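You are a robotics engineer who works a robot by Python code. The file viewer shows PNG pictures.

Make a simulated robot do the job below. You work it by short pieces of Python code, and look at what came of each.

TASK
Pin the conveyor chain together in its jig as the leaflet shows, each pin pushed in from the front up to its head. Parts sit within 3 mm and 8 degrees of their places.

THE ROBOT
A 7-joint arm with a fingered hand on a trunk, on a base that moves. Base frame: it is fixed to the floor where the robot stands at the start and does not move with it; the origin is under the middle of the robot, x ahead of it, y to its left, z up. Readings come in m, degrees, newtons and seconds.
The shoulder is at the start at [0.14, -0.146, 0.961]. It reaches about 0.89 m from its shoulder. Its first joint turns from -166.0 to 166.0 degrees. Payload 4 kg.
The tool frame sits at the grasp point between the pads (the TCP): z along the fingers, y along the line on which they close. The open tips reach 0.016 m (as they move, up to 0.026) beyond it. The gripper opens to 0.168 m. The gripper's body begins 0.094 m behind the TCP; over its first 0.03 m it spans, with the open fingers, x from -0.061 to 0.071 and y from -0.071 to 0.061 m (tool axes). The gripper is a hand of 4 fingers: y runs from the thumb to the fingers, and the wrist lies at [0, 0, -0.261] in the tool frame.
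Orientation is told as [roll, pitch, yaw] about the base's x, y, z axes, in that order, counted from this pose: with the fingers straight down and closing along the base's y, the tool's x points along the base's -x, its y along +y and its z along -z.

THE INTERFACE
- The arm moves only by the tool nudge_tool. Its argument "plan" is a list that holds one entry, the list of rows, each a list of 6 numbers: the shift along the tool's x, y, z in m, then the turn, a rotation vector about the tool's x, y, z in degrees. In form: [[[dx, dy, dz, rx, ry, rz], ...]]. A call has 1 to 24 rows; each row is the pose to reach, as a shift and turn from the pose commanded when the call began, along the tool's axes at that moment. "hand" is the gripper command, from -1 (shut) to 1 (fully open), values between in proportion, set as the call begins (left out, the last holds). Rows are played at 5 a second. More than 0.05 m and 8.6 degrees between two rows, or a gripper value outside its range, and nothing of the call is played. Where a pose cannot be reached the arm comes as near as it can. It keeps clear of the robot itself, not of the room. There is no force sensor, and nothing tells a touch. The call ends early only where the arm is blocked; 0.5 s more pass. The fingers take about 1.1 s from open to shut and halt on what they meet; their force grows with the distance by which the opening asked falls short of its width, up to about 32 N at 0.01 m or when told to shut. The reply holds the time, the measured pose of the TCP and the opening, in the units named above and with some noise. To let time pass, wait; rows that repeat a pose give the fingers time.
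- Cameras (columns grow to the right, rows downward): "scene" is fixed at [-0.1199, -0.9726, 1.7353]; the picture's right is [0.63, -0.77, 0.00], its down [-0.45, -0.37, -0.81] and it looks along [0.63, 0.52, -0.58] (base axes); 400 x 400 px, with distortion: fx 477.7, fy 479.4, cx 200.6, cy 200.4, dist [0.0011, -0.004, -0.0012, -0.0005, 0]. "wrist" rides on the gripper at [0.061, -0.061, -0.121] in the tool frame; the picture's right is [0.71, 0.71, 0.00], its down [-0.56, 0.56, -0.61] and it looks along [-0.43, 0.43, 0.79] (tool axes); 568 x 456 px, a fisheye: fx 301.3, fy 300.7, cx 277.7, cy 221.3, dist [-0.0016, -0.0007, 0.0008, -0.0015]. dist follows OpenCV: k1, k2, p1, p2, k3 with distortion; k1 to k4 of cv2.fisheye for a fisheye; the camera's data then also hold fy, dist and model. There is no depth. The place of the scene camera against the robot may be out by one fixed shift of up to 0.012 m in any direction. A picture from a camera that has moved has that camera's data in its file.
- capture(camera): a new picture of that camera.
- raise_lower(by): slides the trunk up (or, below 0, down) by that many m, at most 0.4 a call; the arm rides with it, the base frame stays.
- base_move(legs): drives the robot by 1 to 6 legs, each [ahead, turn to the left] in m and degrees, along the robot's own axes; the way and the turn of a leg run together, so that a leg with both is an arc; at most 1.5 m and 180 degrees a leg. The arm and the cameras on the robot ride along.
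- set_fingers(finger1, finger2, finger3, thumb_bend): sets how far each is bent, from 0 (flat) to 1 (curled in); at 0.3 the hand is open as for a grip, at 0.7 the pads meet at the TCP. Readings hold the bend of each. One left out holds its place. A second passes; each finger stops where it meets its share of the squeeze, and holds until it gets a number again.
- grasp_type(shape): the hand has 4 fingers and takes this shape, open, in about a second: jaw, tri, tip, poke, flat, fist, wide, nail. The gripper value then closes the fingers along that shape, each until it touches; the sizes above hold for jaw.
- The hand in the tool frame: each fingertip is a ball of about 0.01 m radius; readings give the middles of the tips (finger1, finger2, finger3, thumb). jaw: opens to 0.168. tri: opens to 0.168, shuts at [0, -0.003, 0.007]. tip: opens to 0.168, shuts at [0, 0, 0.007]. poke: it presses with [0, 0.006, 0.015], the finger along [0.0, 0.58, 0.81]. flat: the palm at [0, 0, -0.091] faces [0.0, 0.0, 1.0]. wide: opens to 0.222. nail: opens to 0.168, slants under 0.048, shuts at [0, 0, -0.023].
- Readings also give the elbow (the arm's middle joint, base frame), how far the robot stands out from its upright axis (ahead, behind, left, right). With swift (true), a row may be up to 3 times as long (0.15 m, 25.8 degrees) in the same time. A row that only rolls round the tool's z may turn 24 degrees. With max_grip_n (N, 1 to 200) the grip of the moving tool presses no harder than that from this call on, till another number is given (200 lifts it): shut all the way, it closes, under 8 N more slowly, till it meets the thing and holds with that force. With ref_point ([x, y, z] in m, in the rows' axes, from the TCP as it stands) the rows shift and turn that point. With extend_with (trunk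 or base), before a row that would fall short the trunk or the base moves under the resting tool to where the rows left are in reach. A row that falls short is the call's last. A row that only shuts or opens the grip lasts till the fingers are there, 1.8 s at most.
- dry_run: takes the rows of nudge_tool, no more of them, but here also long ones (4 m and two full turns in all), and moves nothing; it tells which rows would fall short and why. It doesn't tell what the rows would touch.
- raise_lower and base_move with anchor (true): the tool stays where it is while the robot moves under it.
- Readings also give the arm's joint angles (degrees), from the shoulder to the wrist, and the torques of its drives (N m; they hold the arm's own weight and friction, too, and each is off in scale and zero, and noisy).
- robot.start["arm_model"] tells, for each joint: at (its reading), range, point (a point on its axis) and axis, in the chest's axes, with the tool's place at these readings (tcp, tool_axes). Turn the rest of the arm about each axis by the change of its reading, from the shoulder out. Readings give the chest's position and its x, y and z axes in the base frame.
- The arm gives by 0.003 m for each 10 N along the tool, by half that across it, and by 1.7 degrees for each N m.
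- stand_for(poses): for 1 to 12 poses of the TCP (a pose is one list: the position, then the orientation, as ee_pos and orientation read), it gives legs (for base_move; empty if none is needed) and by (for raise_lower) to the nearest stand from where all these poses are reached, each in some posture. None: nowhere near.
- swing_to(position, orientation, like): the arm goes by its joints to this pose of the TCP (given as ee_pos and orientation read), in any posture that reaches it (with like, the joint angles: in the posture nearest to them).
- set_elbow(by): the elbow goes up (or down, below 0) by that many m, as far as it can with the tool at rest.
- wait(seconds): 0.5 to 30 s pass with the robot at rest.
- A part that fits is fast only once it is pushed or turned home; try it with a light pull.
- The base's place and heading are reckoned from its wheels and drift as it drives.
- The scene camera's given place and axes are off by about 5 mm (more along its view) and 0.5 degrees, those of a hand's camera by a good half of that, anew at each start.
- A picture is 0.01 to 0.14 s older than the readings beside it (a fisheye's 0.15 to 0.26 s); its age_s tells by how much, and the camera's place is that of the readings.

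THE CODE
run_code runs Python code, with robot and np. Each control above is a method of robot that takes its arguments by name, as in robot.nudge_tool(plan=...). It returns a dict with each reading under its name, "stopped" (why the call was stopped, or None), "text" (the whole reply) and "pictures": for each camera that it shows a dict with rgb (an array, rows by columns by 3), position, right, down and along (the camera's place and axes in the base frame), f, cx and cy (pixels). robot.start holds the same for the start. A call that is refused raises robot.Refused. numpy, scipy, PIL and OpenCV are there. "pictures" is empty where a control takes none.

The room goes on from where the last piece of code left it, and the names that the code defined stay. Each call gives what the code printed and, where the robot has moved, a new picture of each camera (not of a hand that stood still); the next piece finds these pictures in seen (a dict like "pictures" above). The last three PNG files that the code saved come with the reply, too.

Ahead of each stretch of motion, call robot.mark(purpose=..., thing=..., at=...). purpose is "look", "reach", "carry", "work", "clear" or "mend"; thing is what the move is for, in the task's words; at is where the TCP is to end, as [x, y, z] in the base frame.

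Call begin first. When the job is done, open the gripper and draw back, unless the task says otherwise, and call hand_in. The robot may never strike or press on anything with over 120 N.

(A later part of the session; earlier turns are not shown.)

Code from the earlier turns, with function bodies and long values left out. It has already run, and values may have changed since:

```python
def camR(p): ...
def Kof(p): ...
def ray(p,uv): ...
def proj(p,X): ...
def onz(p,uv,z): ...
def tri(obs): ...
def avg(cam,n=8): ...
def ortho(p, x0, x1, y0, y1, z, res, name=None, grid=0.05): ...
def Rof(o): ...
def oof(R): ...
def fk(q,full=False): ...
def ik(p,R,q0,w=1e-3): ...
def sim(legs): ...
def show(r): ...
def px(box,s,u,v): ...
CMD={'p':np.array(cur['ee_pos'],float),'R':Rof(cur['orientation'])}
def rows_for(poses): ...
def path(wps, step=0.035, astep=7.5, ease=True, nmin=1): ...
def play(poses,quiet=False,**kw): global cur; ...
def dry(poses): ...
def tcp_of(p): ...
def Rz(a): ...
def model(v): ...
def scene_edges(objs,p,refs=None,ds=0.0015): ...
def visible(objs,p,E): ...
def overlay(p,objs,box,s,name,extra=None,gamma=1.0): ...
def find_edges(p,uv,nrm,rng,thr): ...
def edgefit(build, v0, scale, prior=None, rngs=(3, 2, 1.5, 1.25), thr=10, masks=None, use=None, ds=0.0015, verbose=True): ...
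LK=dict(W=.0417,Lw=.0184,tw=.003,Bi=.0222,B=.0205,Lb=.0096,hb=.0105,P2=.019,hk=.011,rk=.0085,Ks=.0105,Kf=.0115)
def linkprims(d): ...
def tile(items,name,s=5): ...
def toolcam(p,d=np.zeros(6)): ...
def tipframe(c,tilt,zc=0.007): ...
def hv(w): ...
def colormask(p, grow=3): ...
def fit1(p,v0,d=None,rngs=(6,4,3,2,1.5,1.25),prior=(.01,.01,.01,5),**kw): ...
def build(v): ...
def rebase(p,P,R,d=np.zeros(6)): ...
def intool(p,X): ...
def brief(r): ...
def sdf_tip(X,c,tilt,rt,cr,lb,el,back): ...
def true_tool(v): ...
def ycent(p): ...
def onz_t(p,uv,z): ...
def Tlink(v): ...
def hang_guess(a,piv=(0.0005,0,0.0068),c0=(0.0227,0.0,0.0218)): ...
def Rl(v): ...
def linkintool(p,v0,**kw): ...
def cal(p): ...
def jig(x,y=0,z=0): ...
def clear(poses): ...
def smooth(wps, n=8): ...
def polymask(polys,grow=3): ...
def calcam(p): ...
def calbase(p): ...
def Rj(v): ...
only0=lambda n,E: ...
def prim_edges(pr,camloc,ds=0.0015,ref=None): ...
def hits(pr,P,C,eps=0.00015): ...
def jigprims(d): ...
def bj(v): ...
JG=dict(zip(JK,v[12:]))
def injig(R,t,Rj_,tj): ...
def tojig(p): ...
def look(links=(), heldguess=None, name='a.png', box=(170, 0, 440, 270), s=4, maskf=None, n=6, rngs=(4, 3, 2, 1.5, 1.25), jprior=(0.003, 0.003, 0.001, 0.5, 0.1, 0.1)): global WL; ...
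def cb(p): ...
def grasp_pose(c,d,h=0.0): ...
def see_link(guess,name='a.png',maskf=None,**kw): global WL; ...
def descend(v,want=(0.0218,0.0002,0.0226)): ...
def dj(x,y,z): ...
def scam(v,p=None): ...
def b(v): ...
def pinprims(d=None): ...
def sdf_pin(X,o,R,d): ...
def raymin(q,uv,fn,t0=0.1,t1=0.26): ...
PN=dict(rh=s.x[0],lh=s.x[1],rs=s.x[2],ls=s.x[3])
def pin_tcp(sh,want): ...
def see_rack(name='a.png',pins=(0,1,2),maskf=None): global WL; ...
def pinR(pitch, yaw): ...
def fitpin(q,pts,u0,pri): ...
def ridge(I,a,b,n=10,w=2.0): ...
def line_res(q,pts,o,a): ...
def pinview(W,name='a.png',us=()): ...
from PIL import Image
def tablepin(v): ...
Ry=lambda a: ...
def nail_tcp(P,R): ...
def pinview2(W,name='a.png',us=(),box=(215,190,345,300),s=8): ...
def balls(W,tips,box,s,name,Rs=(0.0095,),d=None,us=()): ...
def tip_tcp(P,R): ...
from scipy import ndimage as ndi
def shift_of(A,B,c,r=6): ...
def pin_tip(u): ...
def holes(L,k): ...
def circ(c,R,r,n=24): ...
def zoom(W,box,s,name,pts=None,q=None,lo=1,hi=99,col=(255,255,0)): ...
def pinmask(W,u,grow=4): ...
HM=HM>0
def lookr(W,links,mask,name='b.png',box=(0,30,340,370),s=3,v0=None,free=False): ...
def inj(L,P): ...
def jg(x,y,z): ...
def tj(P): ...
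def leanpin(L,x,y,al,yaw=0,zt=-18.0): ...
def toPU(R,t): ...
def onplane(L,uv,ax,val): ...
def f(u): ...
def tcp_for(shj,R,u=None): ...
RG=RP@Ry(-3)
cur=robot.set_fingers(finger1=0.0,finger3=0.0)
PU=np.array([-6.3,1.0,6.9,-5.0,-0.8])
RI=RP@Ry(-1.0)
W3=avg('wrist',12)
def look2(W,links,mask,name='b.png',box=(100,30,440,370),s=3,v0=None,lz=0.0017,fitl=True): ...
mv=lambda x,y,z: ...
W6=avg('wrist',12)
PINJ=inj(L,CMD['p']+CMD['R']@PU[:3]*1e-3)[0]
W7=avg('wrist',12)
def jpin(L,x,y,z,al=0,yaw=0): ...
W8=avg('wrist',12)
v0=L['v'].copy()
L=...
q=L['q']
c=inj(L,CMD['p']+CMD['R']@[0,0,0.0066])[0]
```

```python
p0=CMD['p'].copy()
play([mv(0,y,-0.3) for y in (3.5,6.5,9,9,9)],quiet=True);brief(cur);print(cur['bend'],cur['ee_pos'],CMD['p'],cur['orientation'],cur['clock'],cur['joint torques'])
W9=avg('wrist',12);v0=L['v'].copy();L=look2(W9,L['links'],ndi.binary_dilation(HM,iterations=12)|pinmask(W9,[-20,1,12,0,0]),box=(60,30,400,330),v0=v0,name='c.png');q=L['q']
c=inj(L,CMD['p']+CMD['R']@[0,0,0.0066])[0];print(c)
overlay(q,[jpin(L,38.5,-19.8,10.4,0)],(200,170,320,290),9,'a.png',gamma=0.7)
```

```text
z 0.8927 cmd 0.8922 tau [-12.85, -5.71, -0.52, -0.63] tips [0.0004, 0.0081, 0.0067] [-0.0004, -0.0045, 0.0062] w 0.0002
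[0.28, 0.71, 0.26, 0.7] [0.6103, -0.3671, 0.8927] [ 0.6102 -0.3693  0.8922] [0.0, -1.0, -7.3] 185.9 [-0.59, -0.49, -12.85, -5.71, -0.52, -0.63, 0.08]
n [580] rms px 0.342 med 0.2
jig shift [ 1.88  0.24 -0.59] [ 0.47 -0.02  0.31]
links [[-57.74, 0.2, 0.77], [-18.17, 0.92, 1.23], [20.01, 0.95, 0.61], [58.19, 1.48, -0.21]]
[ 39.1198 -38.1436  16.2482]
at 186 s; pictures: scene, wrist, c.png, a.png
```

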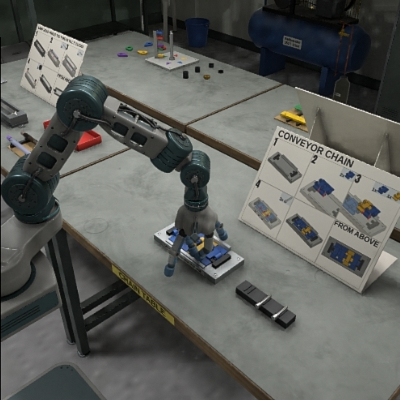

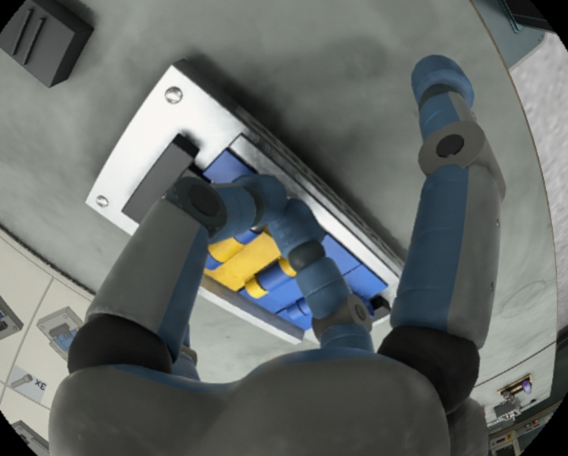

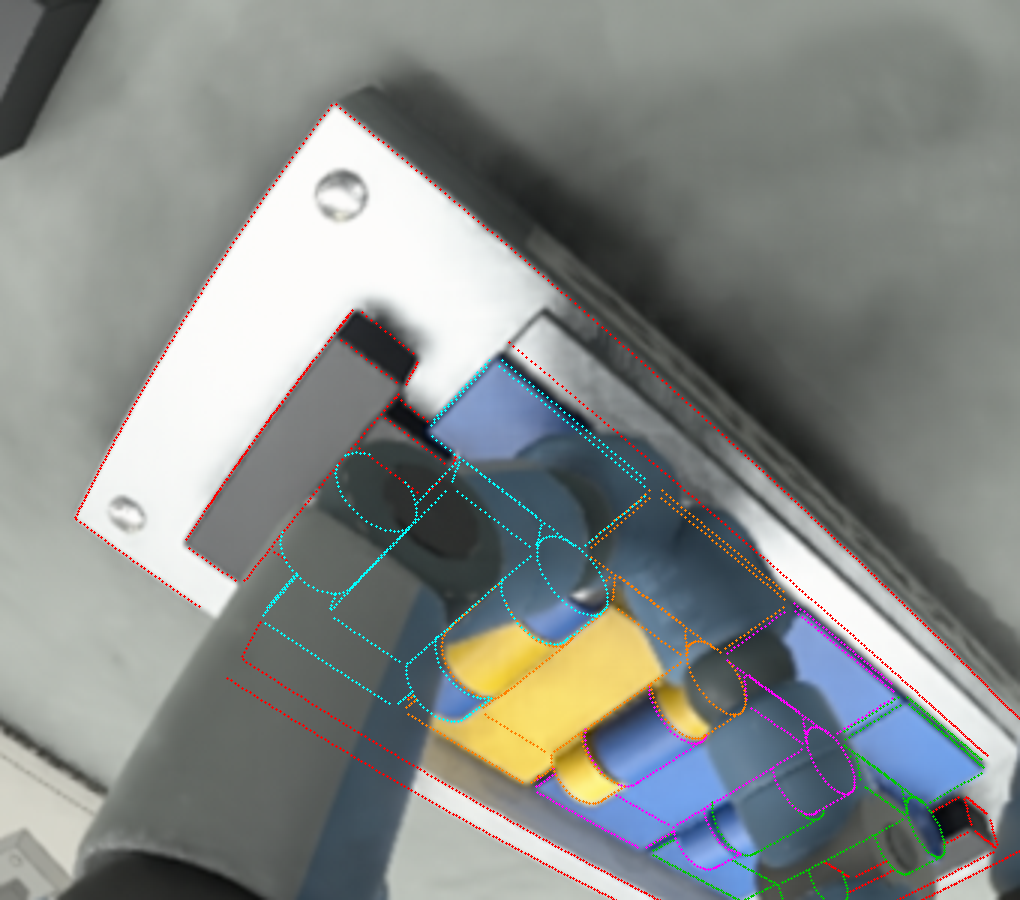

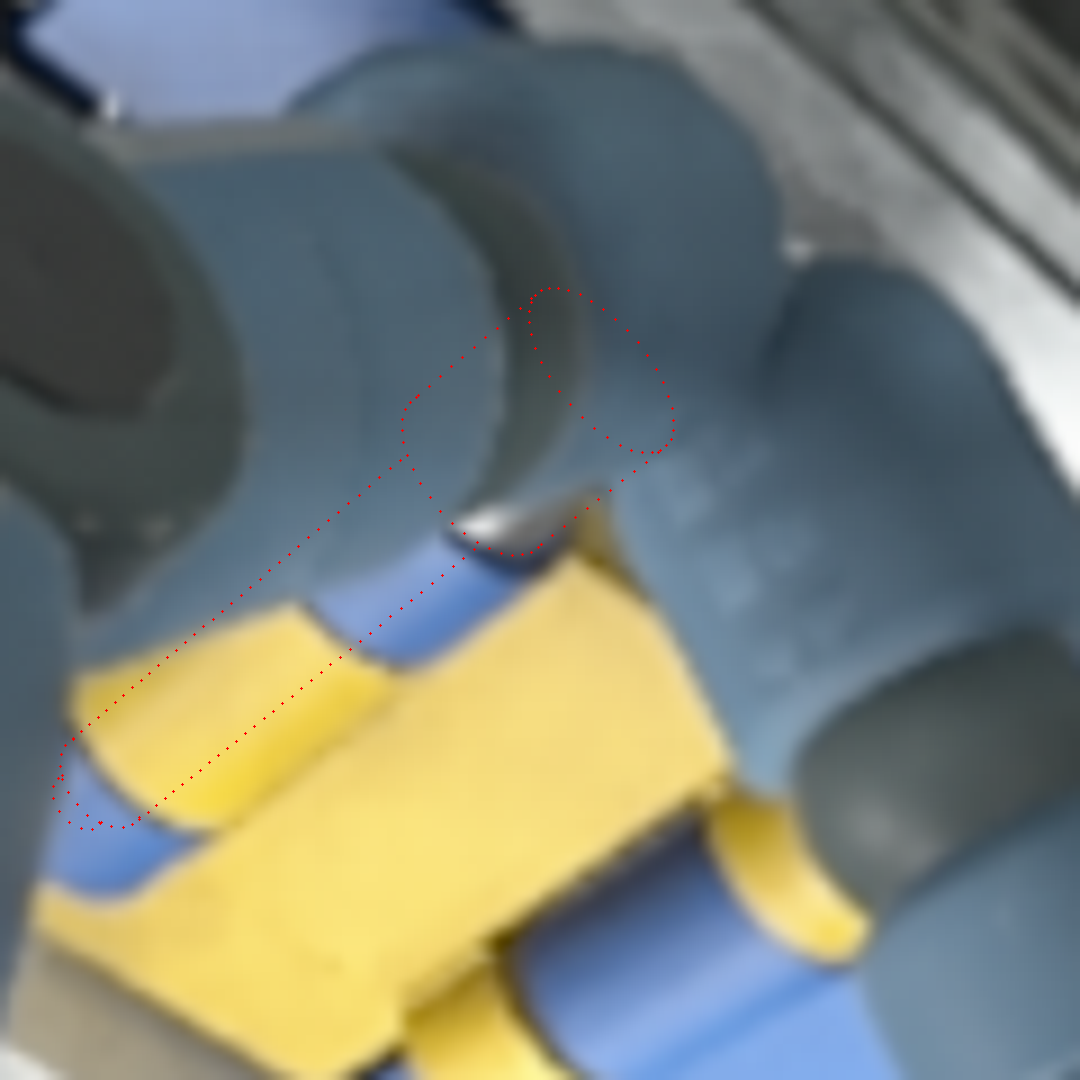

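```python
p0=CMD['p'].copy()
play([mv(0,y,0) for y in (1.5,3.2,3.2,3.2)],quiet=True);brief(cur);print(cur['bend'],cur['ee_pos'],CMD['p'],cur['orientation'],cur['clock'],cur['joint torques'])
W10=avg('wrist',12);v0=L['v'].copy();v0[:3]+=dj(0,1.8,0);L=look2(W10,L['links'],ndi.binary_dilation(HM,iterations=12)|pinmask(W9,[-20,1,12,0,0]),box=(60,30,400,330),v0=v0,name='c.png');q=L['q']
c=inj(L,CMD['p']+CMD['R']@[0,0,0.0066])[0];print(c)
overlay(q,[jpin(L,38.5,-19.8,10.4,0)],(200,170,320,290),9,'a.png',gamma=0.7)
print(shift_of(W9,W10,(255,229),r=4),shift_of(W9,W10,(245,243),r=4))
```

```text
z 0.8934 cmd 0.8922 tau [-13.39, -7.1, -1.32, -1.6] tips [0.0004, 0.0081, 0.0067] [-0.0004, -0.0045, 0.0062] w 0.0002
[0.27, 0.71, 0.27, 0.7] [0.6124, -0.3682, 0.8934] [ 0.6134 -0.3697  0.8922] [0.0, -0.8, -7.4] 186.8 [-1.66, -1.84, -13.39, -7.1, -1.32, -1.6, 0.09]
n [609] rms px 0.36 med 0.209
jig shift [ 1.63  2.82 -0.27] [ 0.56 -0.13  0.27]
links [[-58.08, 0.31, 0.4], [-18.25, 0.84, 1.26], [20.1, 0.98, 0.83], [57.84, 1.04, 0.65]]
[ 39.3356 -37.5696  15.8865]
(array([1.75, 0.47]), np.float64(18.0)) (array([1.16, 0.24]), np.float64(5.7))
at 187 s; pictures: scene, wrist, c.png, a.png
```

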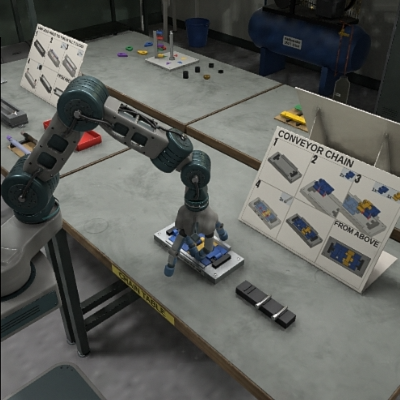

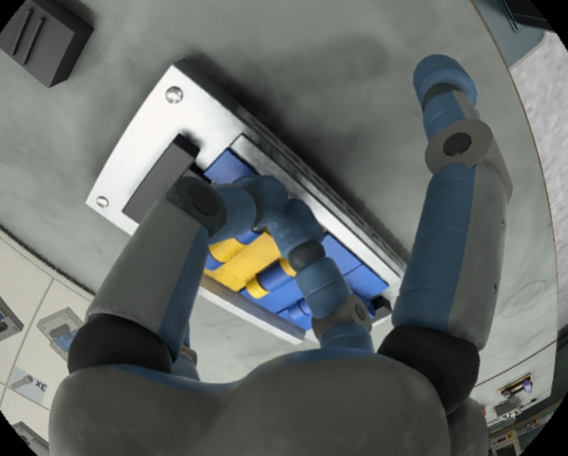

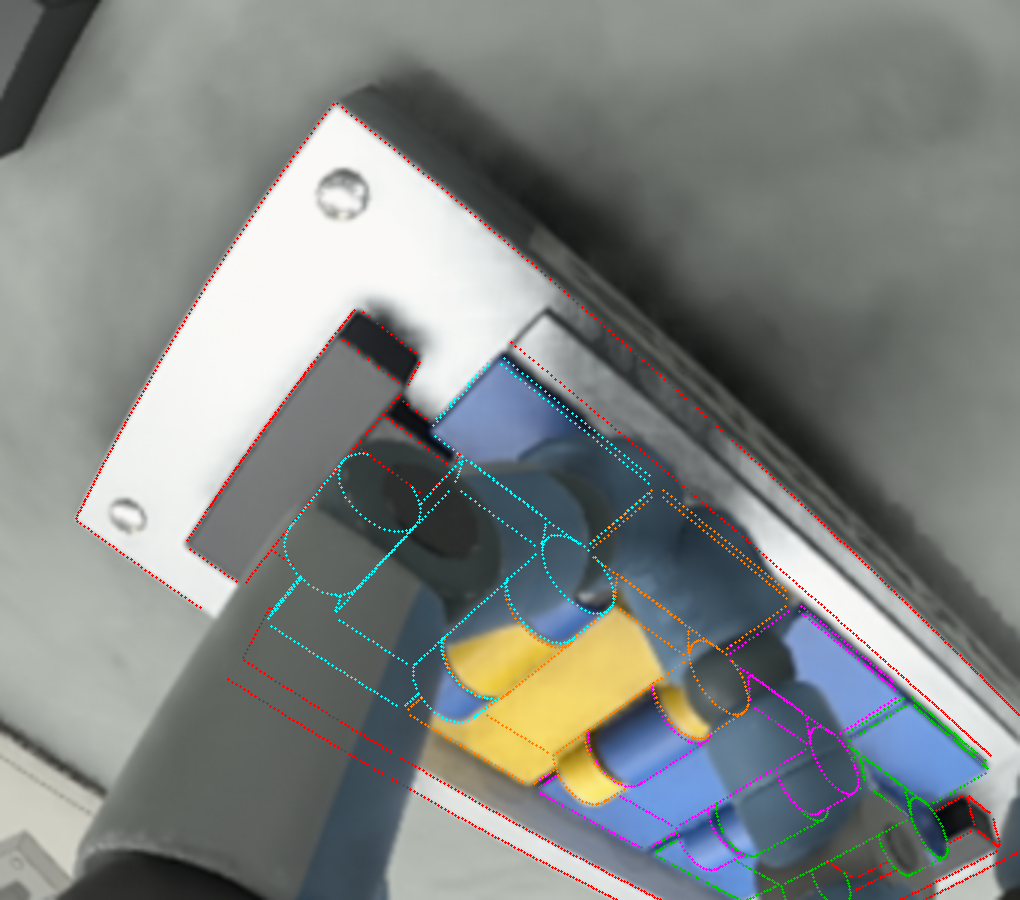

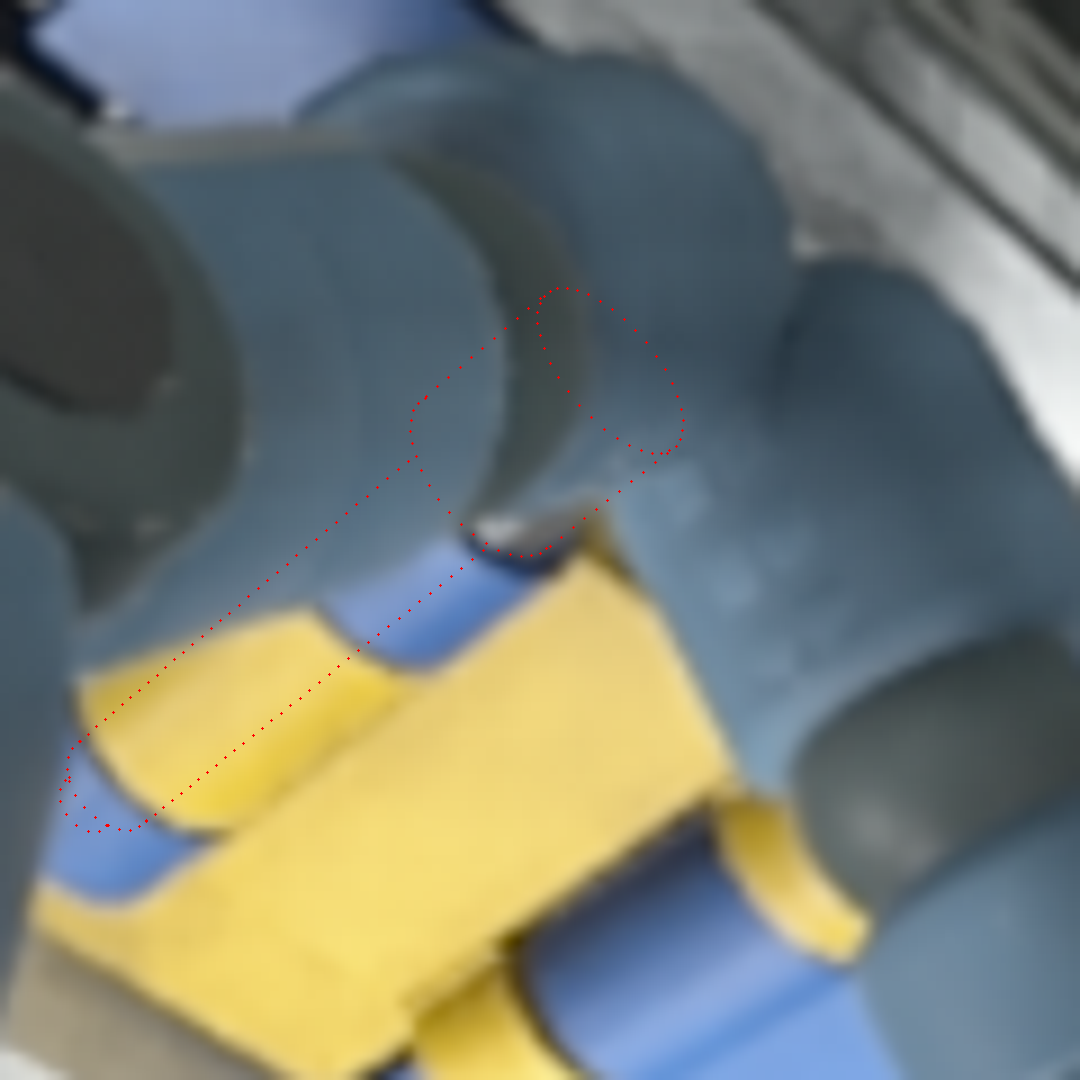

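```python
S=avg('scene',6);W=avg('wrist',6)
Image.fromarray(np.clip(S['rgb'],0,255).astype(np.uint8)).resize((1200,1200),Image.BICUBIC).save('a.png')
Image.fromarray(np.clip(W['rgb'],0,255).astype(np.uint8)).resize((1136,912),Image.BICUBIC).save('b.png')
print(cur['text'])
print('TCP in jig',tj(CMD['p']))
print(PN,LK,JG)
```

```text
clock: 186.8
ee_pos: [0.6124, -0.3682, 0.8934]
orientation: [0.0, -0.8, -7.4]
grip_width: 0.0002
shape: tip
bend: [0.27, 0.71, 0.27, 0.7]
fingertips: [[0.0972, -0.0002, 0.0047], [0.0004, 0.0081, 0.0067], [-0.0979, 0.0005, 0.0049], [-0.0004, -0.0045, 0.0062]]
joint angles: [-25.2, 71.7, 29.2, 101.4, -0.9, 48.9, -135.6]
joint torques: [-1.66, -1.84, -13.39, -7.1, -1.32, -1.6, 0.09]
elbow: [0.464, -0.1751, 1.3121]
joints allow a turn about the tool's z of: [300.0, -30.0]
trunk travel left (down, up): [-0.584, 0.006]
robot x, y, heading: [0.1516, -0.0901, -7.2]
stands out: [0.6, 0.257, 0.267, 0.302]
chest position: [0.1527, -0.0906, 1.101]
chest axes: [[0.9923, -0.1242, 0.0009], [0.1242, 0.9923, -0.0002], [-0.0009, 0.0003, 1.0]]
TCP in jig [ 39.18   -33.8096  23.3901]
{'rh': np.float64(0.005909783359169262), 'lh': np.float64(0.011281025484997709), 'rs': np.float64(0.003590609746505321), 'ls': 0.042} {'W': 0.041155968, 'Lw': 0.018324204800000004, 'tw': 0.00244976, 'Bi': 0.0223418112, 'B': 0.020969945599999998, 'Lb': 0.00979904, 'hb': 0.0095, 'P2': 0.018618175999999997, 'hk': 0.008525164799999999, 'rk': 0.008623155200000001, 'Ks': 0.0100930112, 'Kf': 0.0106809536} {'Lp': np.float64(0.12402816284767719), 'Wp': np.float64(0.0552771490661462), 'hp': np.float64(0.018), 'Lf': np.float64(0.07631855305567878), 'yf': np.float64(0.04182667437632642), 'tf': np.float64(0.011572345185459312), 'hf': np.float64(0.0143122963755018), 'xe': np.float64(0.08532735053844982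), 'te': np.float64(0.014488875164277498), 'We': np.float64(0.029364048045142685), 'he': np.float64(0.011375876357418416), 'lt': np.float64(0.01610002453188494), 'wt': np.float64(0.008643964008749656), 'ht': np.float64(0.007589725018921881), 'yi': np.float64(0.011887226187131646), 'yo': np.float64(0.02028996270048008), 'yr': np.float64(0.04229220657586934), 'tr': np.float64(0.00874614804808846), 'hr': np.float64(-2.275486727436901e-05), 'sl': np.float64(0.003241615829275508)}
at 187 s; pictures: a.png, b.png
```

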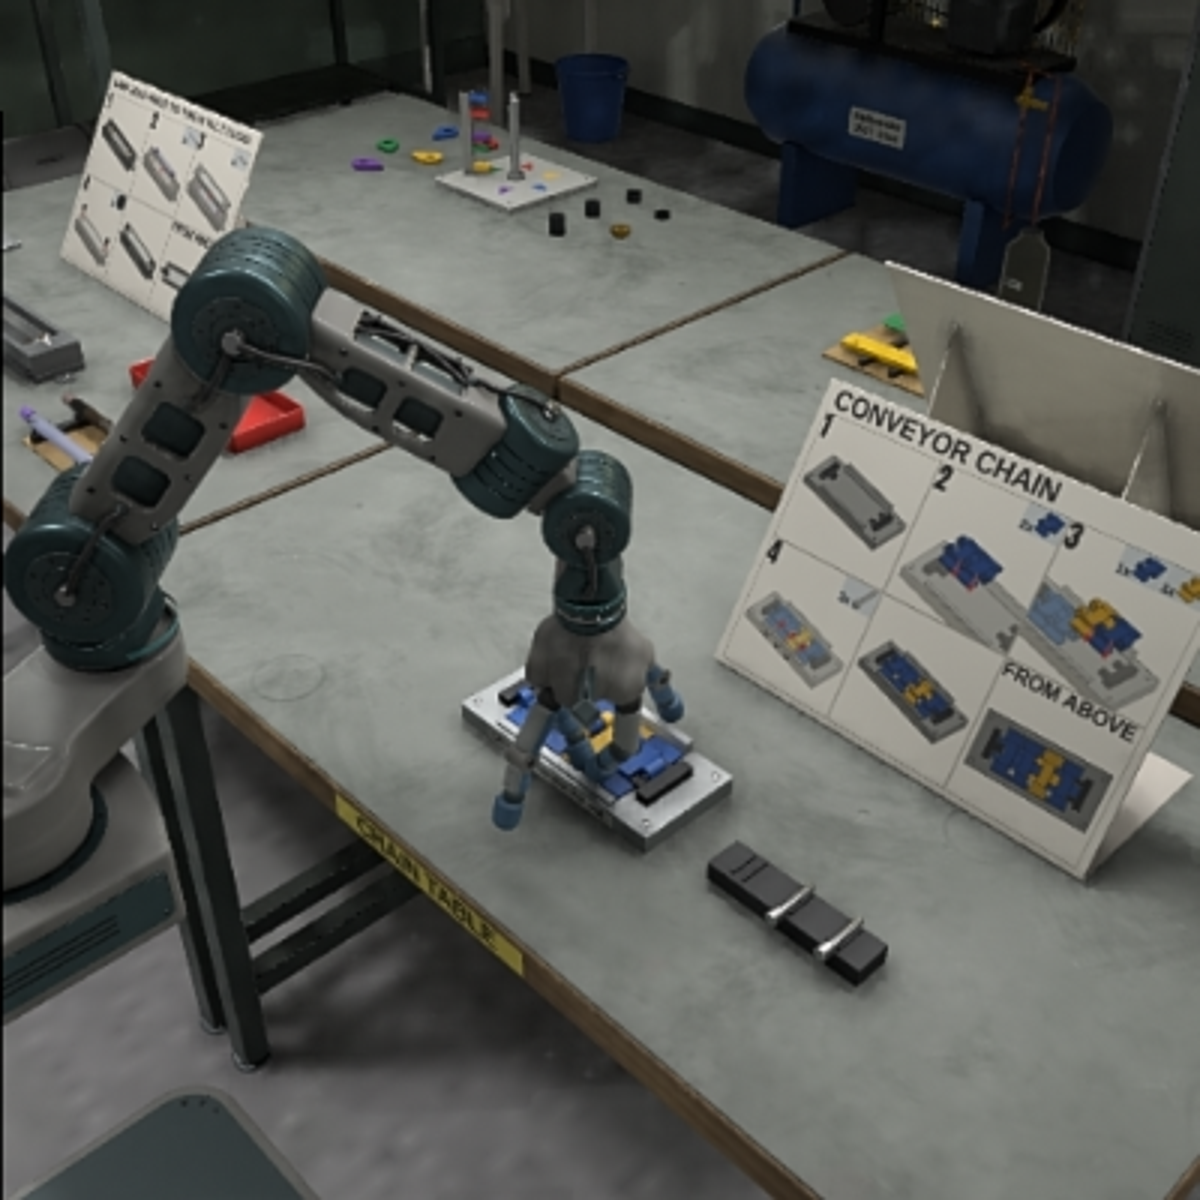

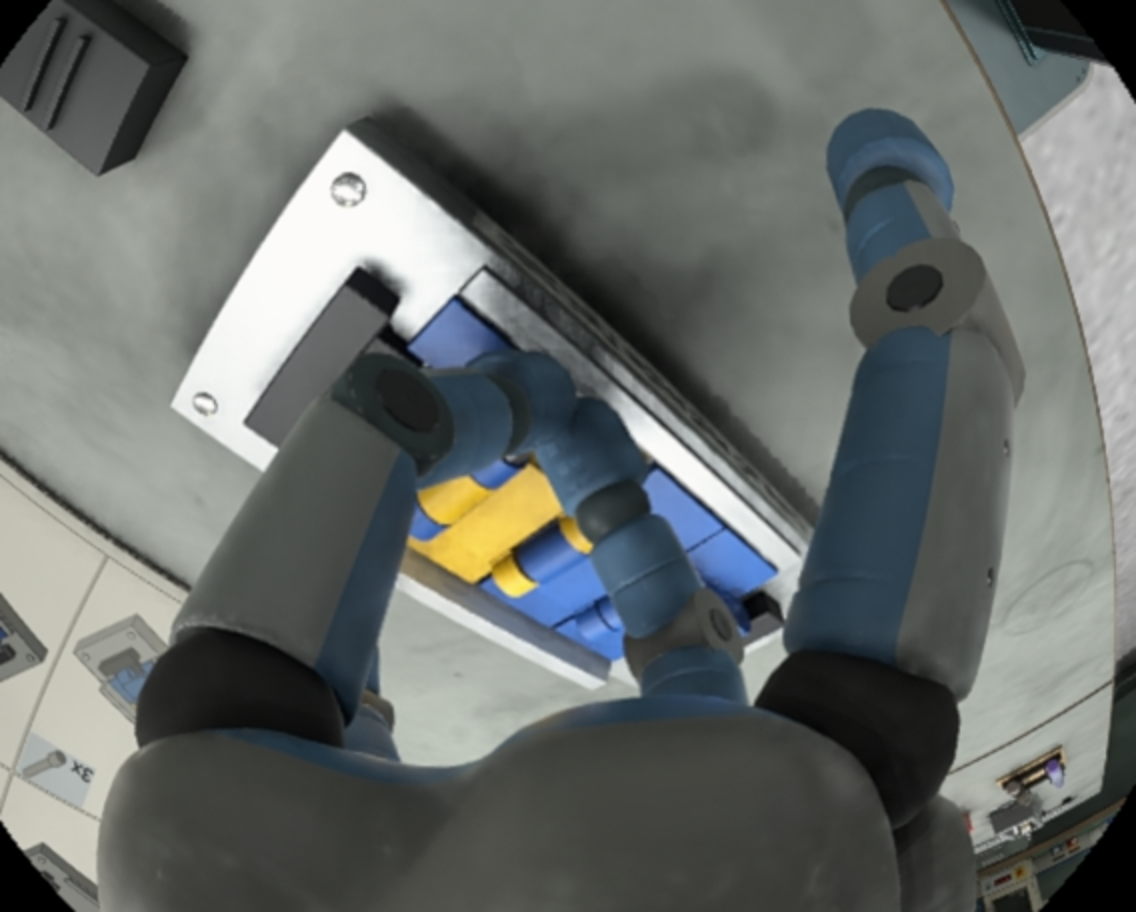

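```python
pL=np.array([0.5791,-0.537,0.8797])
pG2=pL+RG@np.array([-0.5,-51.4,0])*1e-3;pG2[2]=0.8797
pG3=pL+RG@np.array([-0.3,-101.6,0])*1e-3;pG3[2]=0.8797
print(pG2,tj(pG2),pG3,tj(pG3))
up=np.array([0,0,1e-3])
wp=[(jg(39.2,-38.5,27.5),RI),(jg(42,-50,48),RI),(jg(235,-52,48),RG),(pG2+12*up,RG)]
ps=path([wp[0]],step=0.004,ease=False)
c0=dict(CMD);CMD['p'],CMD['R']=wp[0][0].copy(),wp[0][1]
ps2=path(smooth(wp[1:]),step=0.03)
CMD.update(c0)
ps=ps+ps2+[ps2[-1]]*2
for p,R in ps: print(tj(p).round(1))
dry(ps);print(clear(ps),clear([(pG2,RG)]),clear([(pG3,RG)]))
dry([(pG2,RG),(pG3,RG)])
```

```text
[ 0.5733 -0.5881  0.8797] [260.8972 -45.7059  10.8974] [ 0.5669 -0.6379  0.8797] [311.0975 -45.6515  10.8974]
[ 39.2 -36.2  25.4]
[ 39.2 -38.5  27.5]
[ 42.4 -44.7  38.5]
[ 67.2 -48.9  45.6]
[ 93.9 -50.1  47.3]
[120.6 -50.8  47.9]
[147.4 -51.1  48. ]
[174.2 -51.2  47.5]
[200.9 -51.2  46.1]
[227.4 -50.5  42.7]
[251.4 -48.   32.1]
[260.9 -45.7  22.9]
[260.9 -45.7  22.9]
[260.9 -45.7  22.9]
every row is in reach
fingertips at the last pose, as now bent (base frame): [[0.479, -0.575, 0.883], [0.577, -0.578, 0.886], [0.673, -0.598, 0.893], [0.575, -0.591, 0.887]]
0.095 0.099 0.099
every row is in reach
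fingertips at the last pose, as now bent (base frame): [[0.473, -0.624, 0.871], [0.57, -0.628, 0.874], [0.666, -0.648, 0.881], [0.569, -0.641, 0.875]]
at 187 s; pictures: scene, wrist
```

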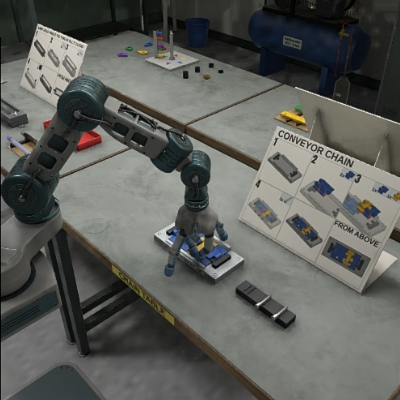

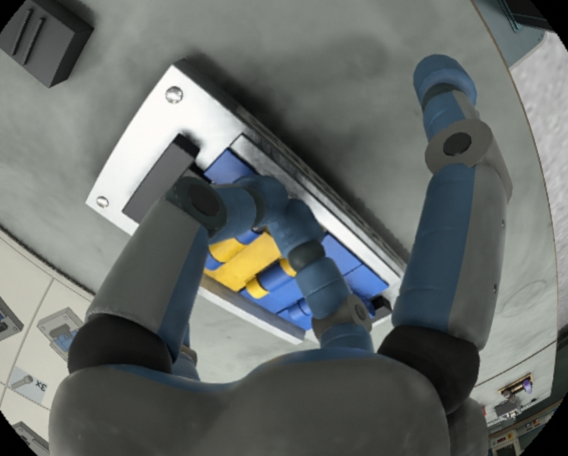

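```python
robot.mark(purpose='clear',thing='pin',at=[float(x) for x in ps[3][0]])
play(ps[:4],hand=hv(0.028),quiet=True)
W1=avg('wrist',4);C1=dict(CMD)
robot.mark(purpose='reach',thing='pin',at=[float(x) for x in pG2])
play(ps[4:]);brief(cur)
Image.fromarray(np.clip(W1['rgb'],0,255).astype(np.uint8)).resize((1136,912),Image.BICUBIC).save('b.png')
sh=see_rack('a.png',pins=(1,2))
```

```text
{'stopped': None, 'clock': 190.1, 'ee_pos': [0.5763, -0.5864, 0.8917], 'orientation': [-0.1, -3.1, -7.0], 'grip_width': 0.0281, 'bend': [0.05, 0.63, 0.05, 0.63], 'fingertips': [[0.1237, -0.0002, -0.0117], [0.0002, 0.0228, 0.0064], [-0.124, -0.0002, -0.0116], [-0.0004, -0.0223, 0.0061]], 'joint angles': [5.0, 56.4, 47.6, 69.4, -5.7, 61.5, -146.5], 'joint torques': [-0.28, 0.77, -16.52, -5.48, 0.0, -0.09, 0.06], 'robot x, y, heading': [0.1517, -0.0901, -7.2], 'chest position': [0.1532, -0.0914, 1.1006], 'trunk travel left (down, up)': [-0.584, 0.006]}
cmd [ 0.5733 -0.5881  0.8917] [-0.   -3.   -7.05] err mm [3.  1.7 0. ]
z 0.8917 cmd 0.8917 tau [-16.52, -5.48, 0.0, -0.09] tips [0.0002, 0.0228, 0.0064] [-0.0004, -0.0223, 0.0061] w 0.0281
n [196] rms px 0.16 med 0.101
rack shift [ 1.72  0.2  -0.64] [-0.01  0.16 -0.19]
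shoulders in tool [[ -6.45   0.36  18.58]
 [ -6.08 -49.84  18.49]]
at 190 s; pictures: scene, wrist, b.png, a.png
```

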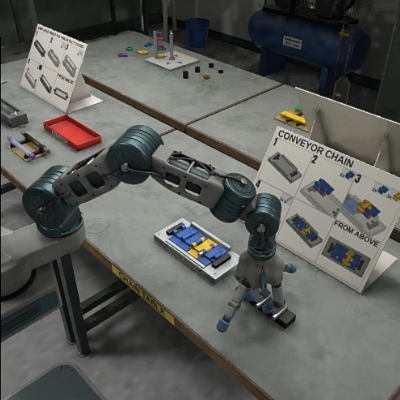

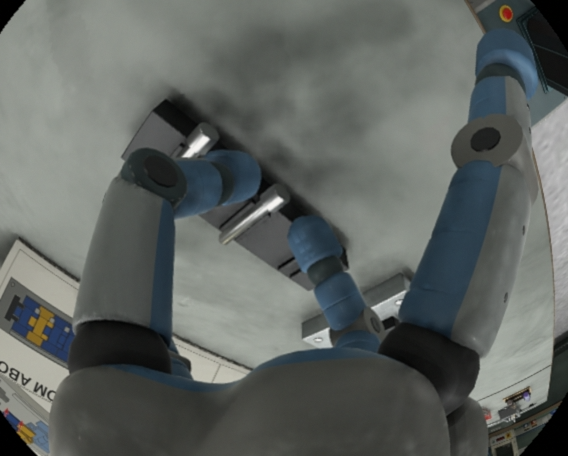

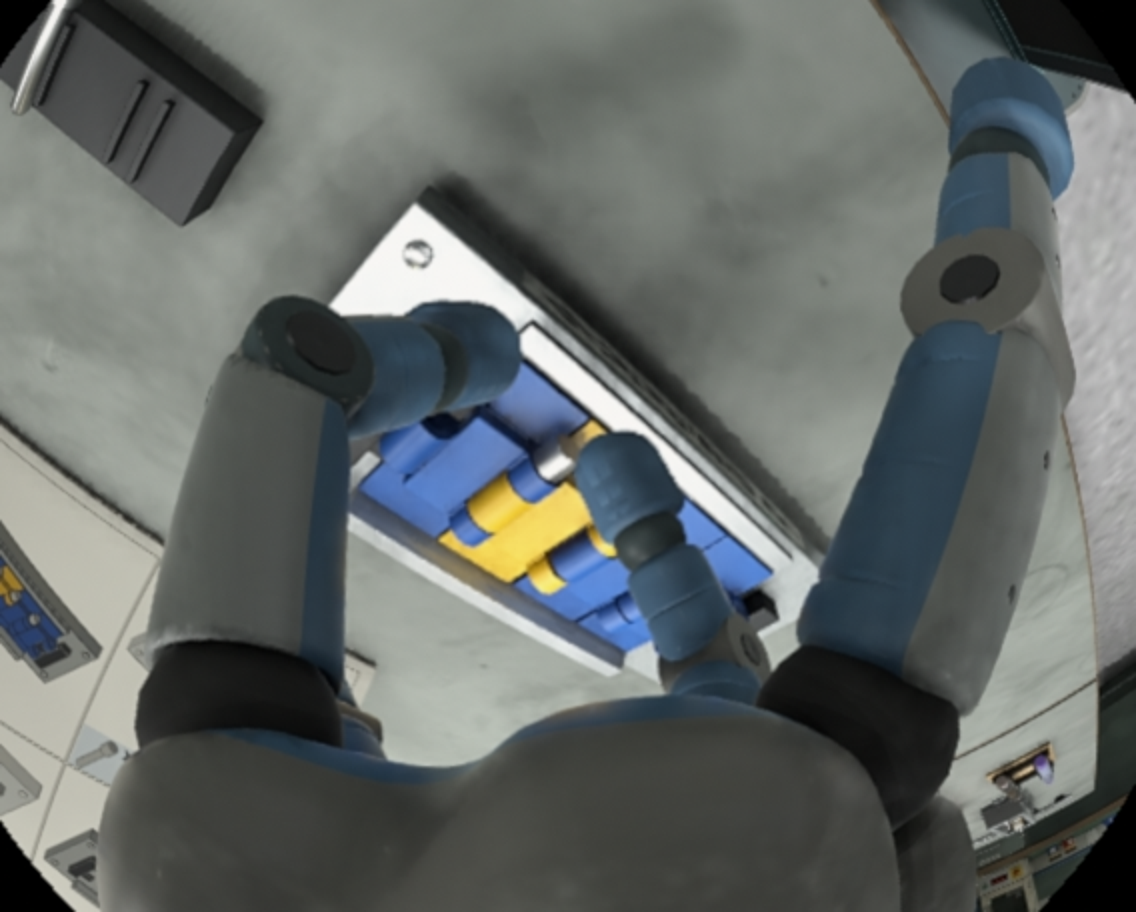

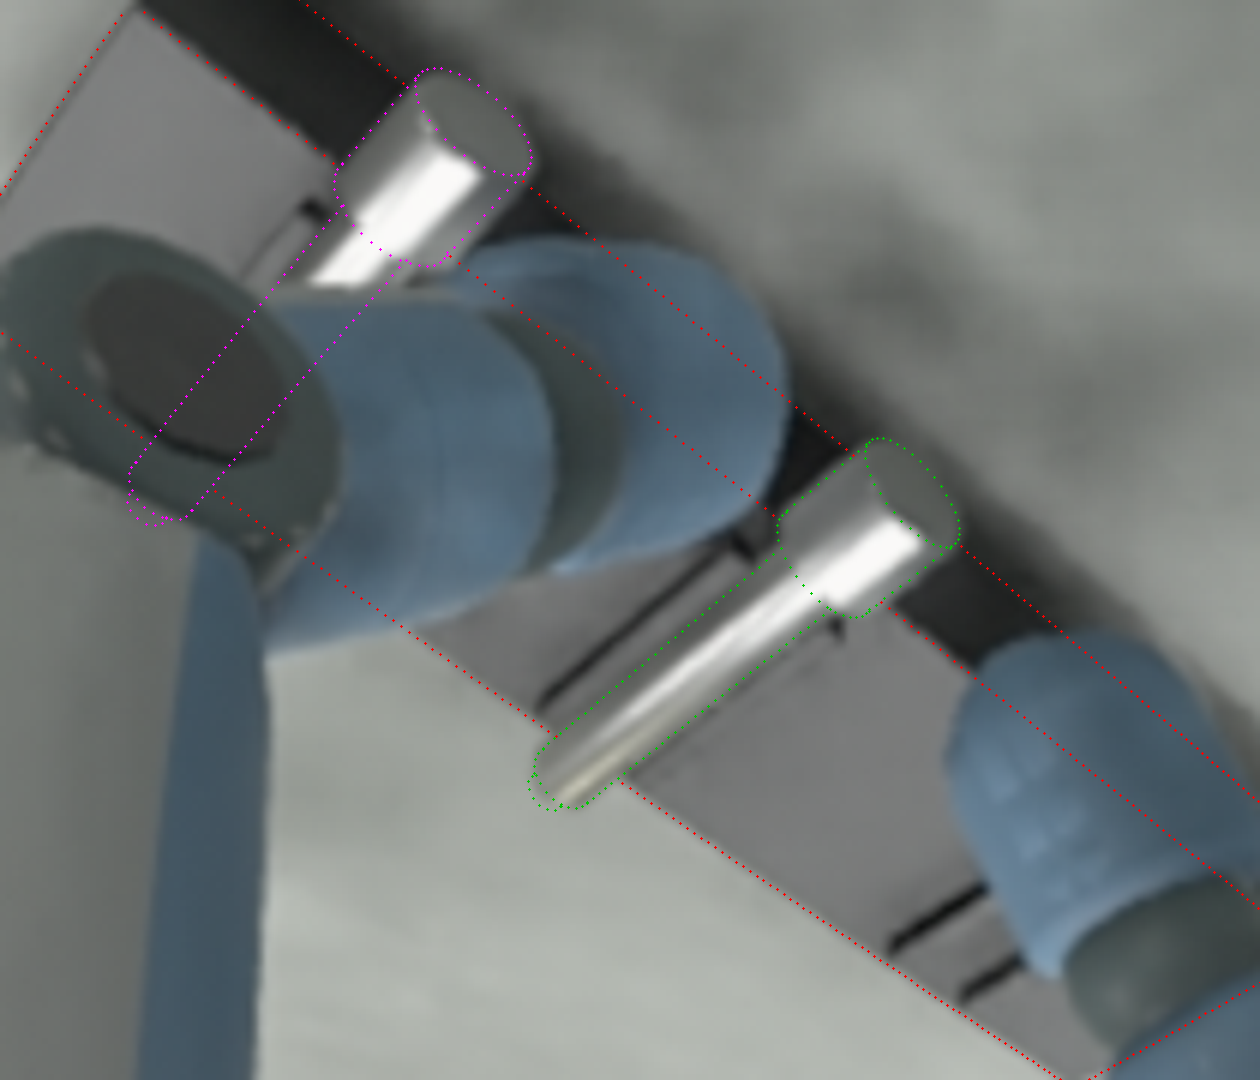

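```python
pG=pG2+RG@np.array([-0.8,-0.1,0])*1e-3;pG[2]=0.8797
robot.mark(purpose='reach',thing='pin',at=[float(x) for x in pG])
play(path([(pG,RG)],step=0.005)+[(pG,RG)]*2);brief(cur)
sh=see_rack('a.png',pins=(1,2))
pinview(WL,'b.png',[[-6.1,0.9,7.9,-3,0]])
```

```text
{'stopped': None, 'clock': 191.4, 'ee_pos': [0.5755, -0.5849, 0.8821], 'orientation': [-0.1, -3.1, -7.1], 'grip_width': 0.0282, 'bend': [0.05, 0.64, 0.05, 0.63], 'fingertips': [[0.1237, -0.0002, -0.0117], [0.0002, 0.0228, 0.0064], [-0.124, -0.0002, -0.0116], [-0.0004, -0.0223, 0.0061]], 'joint angles': [4.8, 56.5, 48.7, 69.9, -5.4, 59.8, -146.6], 'joint torques': [-0.79, 0.08, -16.49, -5.35, -0.06, -0.09, 0.06], 'robot x, y, heading': [0.1517, -0.0901, -7.2], 'chest position': [0.1531, -0.0914, 1.1006], 'trunk travel left (down, up)': [-0.584, 0.006]}
cmd [ 0.5741 -0.5883  0.8797] [ 0.   -3.   -7.05] err mm [1.4 3.4 2.4]
z 0.8821 cmd 0.8797 tau [-16.49, -5.35, -0.06, -0.09] tips [0.0002, 0.0228, 0.0064] [-0.0004, -0.0223, 0.0061] w 0.0282
n [206] rms px 0.179 med 0.106
rack shift [ 1.98  0.34 -1.43] [ 0.08  0.38 -0.15]
shoulders in tool [[ -6.39   0.16   7.32]
 [ -6.09 -50.05   7.43]]
at 191 s; pictures: scene, wrist, a.png, b.png
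```

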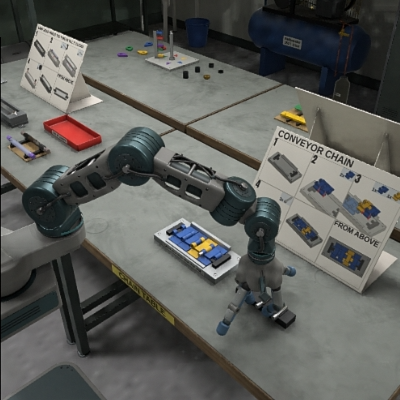

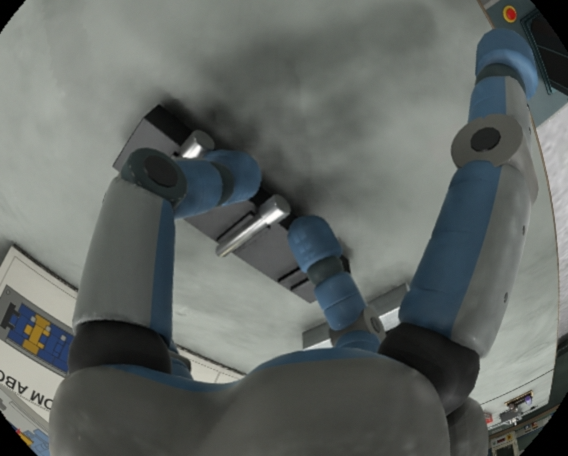

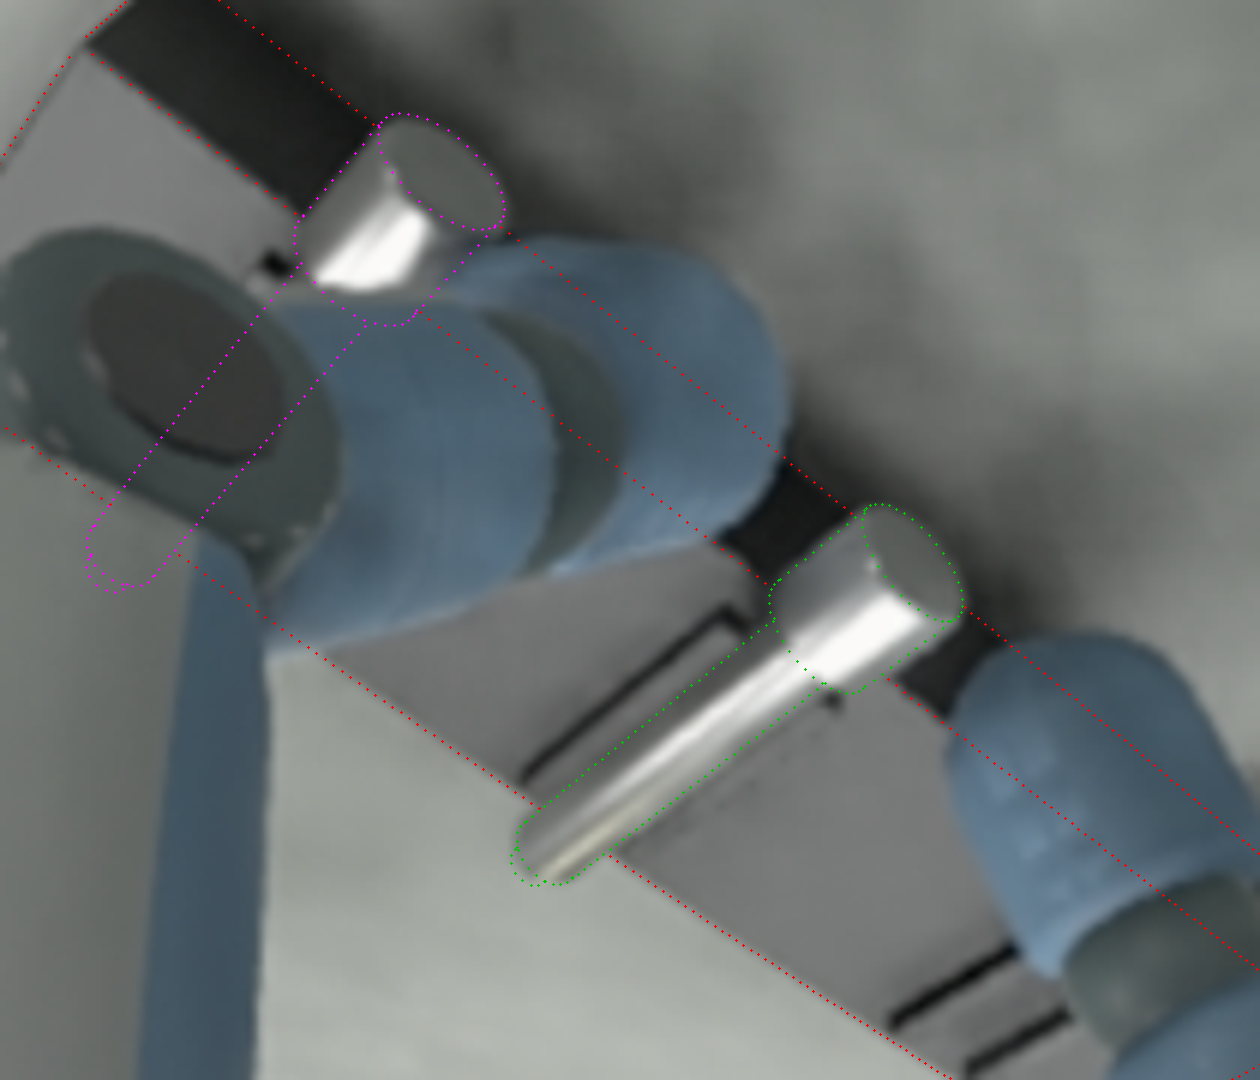

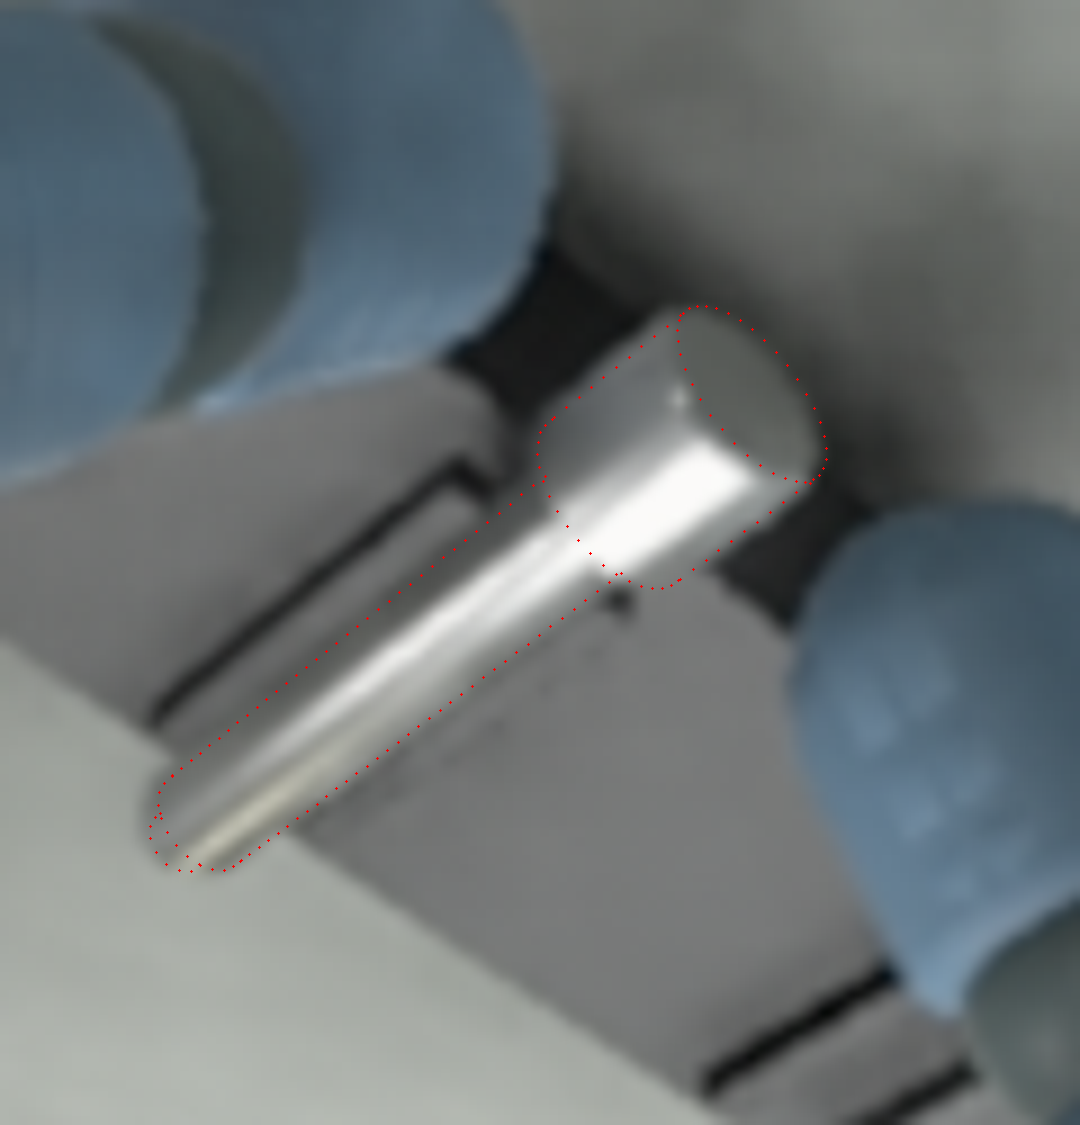

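```python
play([(pG,RG)]*4,hand=hv(0.002),max_grip_n=20,quiet=True);brief(cur);print(cur['bend'])
W=avg('wrist',4);pinview(W,'a.png',[PU])
```

```text
z 0.8818 cmd 0.8797 tau [-16.49, -6.0, -0.02, -0.31] tips [0.0003, 0.0121, 0.0064] [-0.0005, -0.0133, 0.0052] w 0.0092
[0.08, 0.69, 0.07, 0.67]
at 193 s; pictures: scene, wrist, a.png
```

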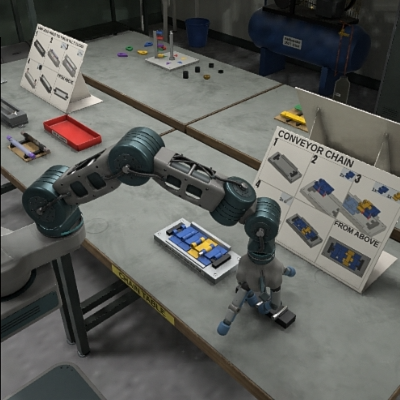

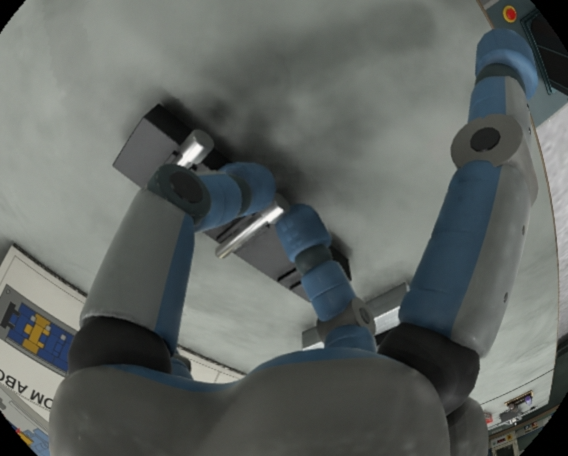

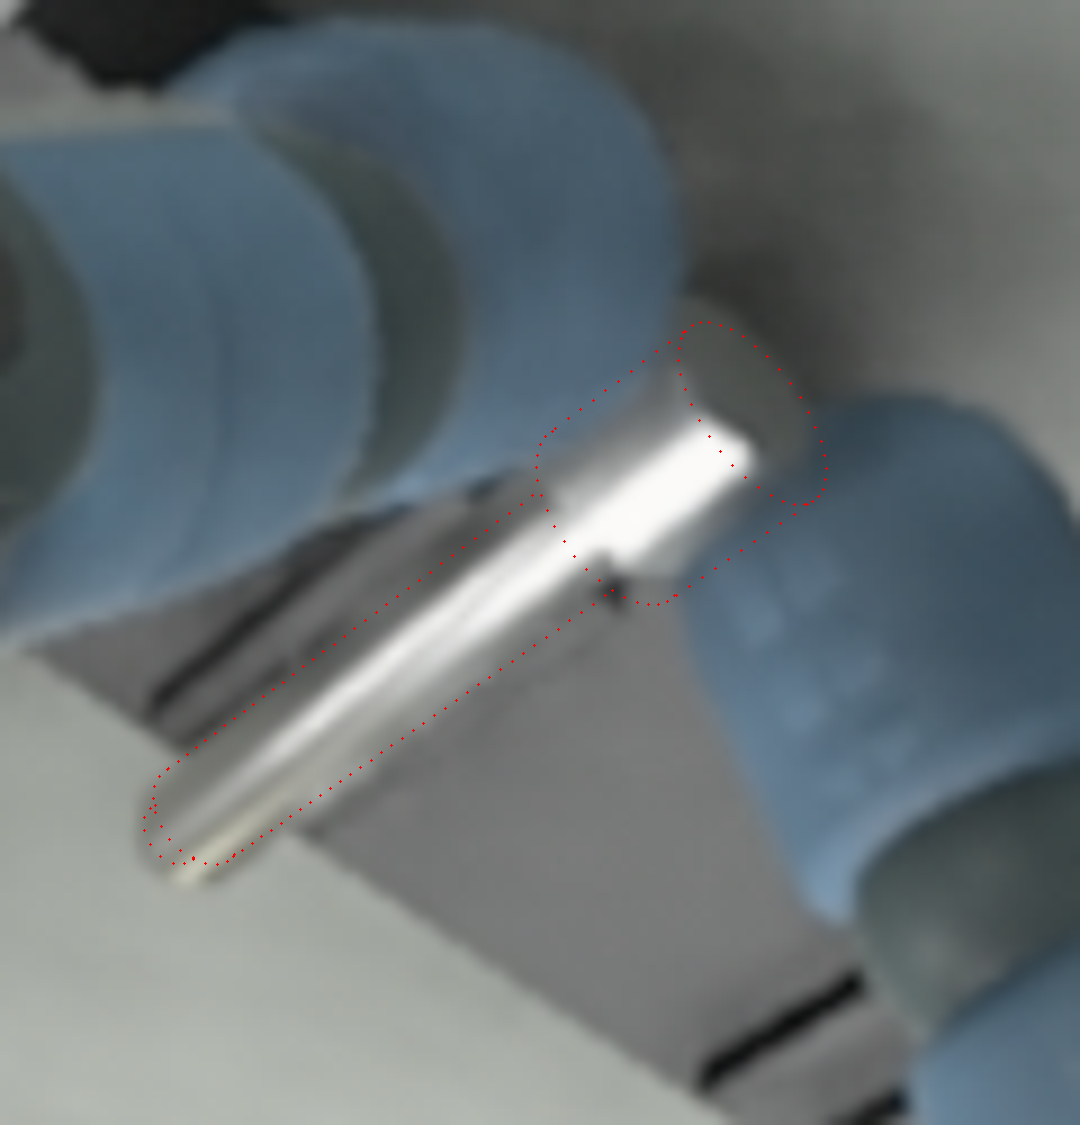

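```python
robot.mark(purpose='carry',thing='pin',at=[float(x) for x in pG+18*up])
cur=robot.set_fingers(finger1=0,finger3=0);brief(cur)
play(path([(pG+18*up,RG)],step=0.008)+[(pG+18*up,RG)]*1,quiet=True);brief(cur);print(cur['bend'])
W=avg('wrist',8);pinview(W,'a.png',[PU])
```

```text
z 0.8821 cmd 0.8797 tau [-16.45, -5.93, -0.08, -0.2] tips [0.0006, 0.0135, 0.0057] [-0.0005, -0.0133, 0.0052] w 0.1139
z 0.8979 cmd 0.8977 tau [-16.18, -6.11, -0.08, 0.06] tips [0.0006, 0.0135, 0.0057] [-0.0005, -0.0133, 0.0052] w 0.1137
[0.0, 0.69, 0.01, 0.68]
at 195 s; pictures: scene, wrist, a.png
```

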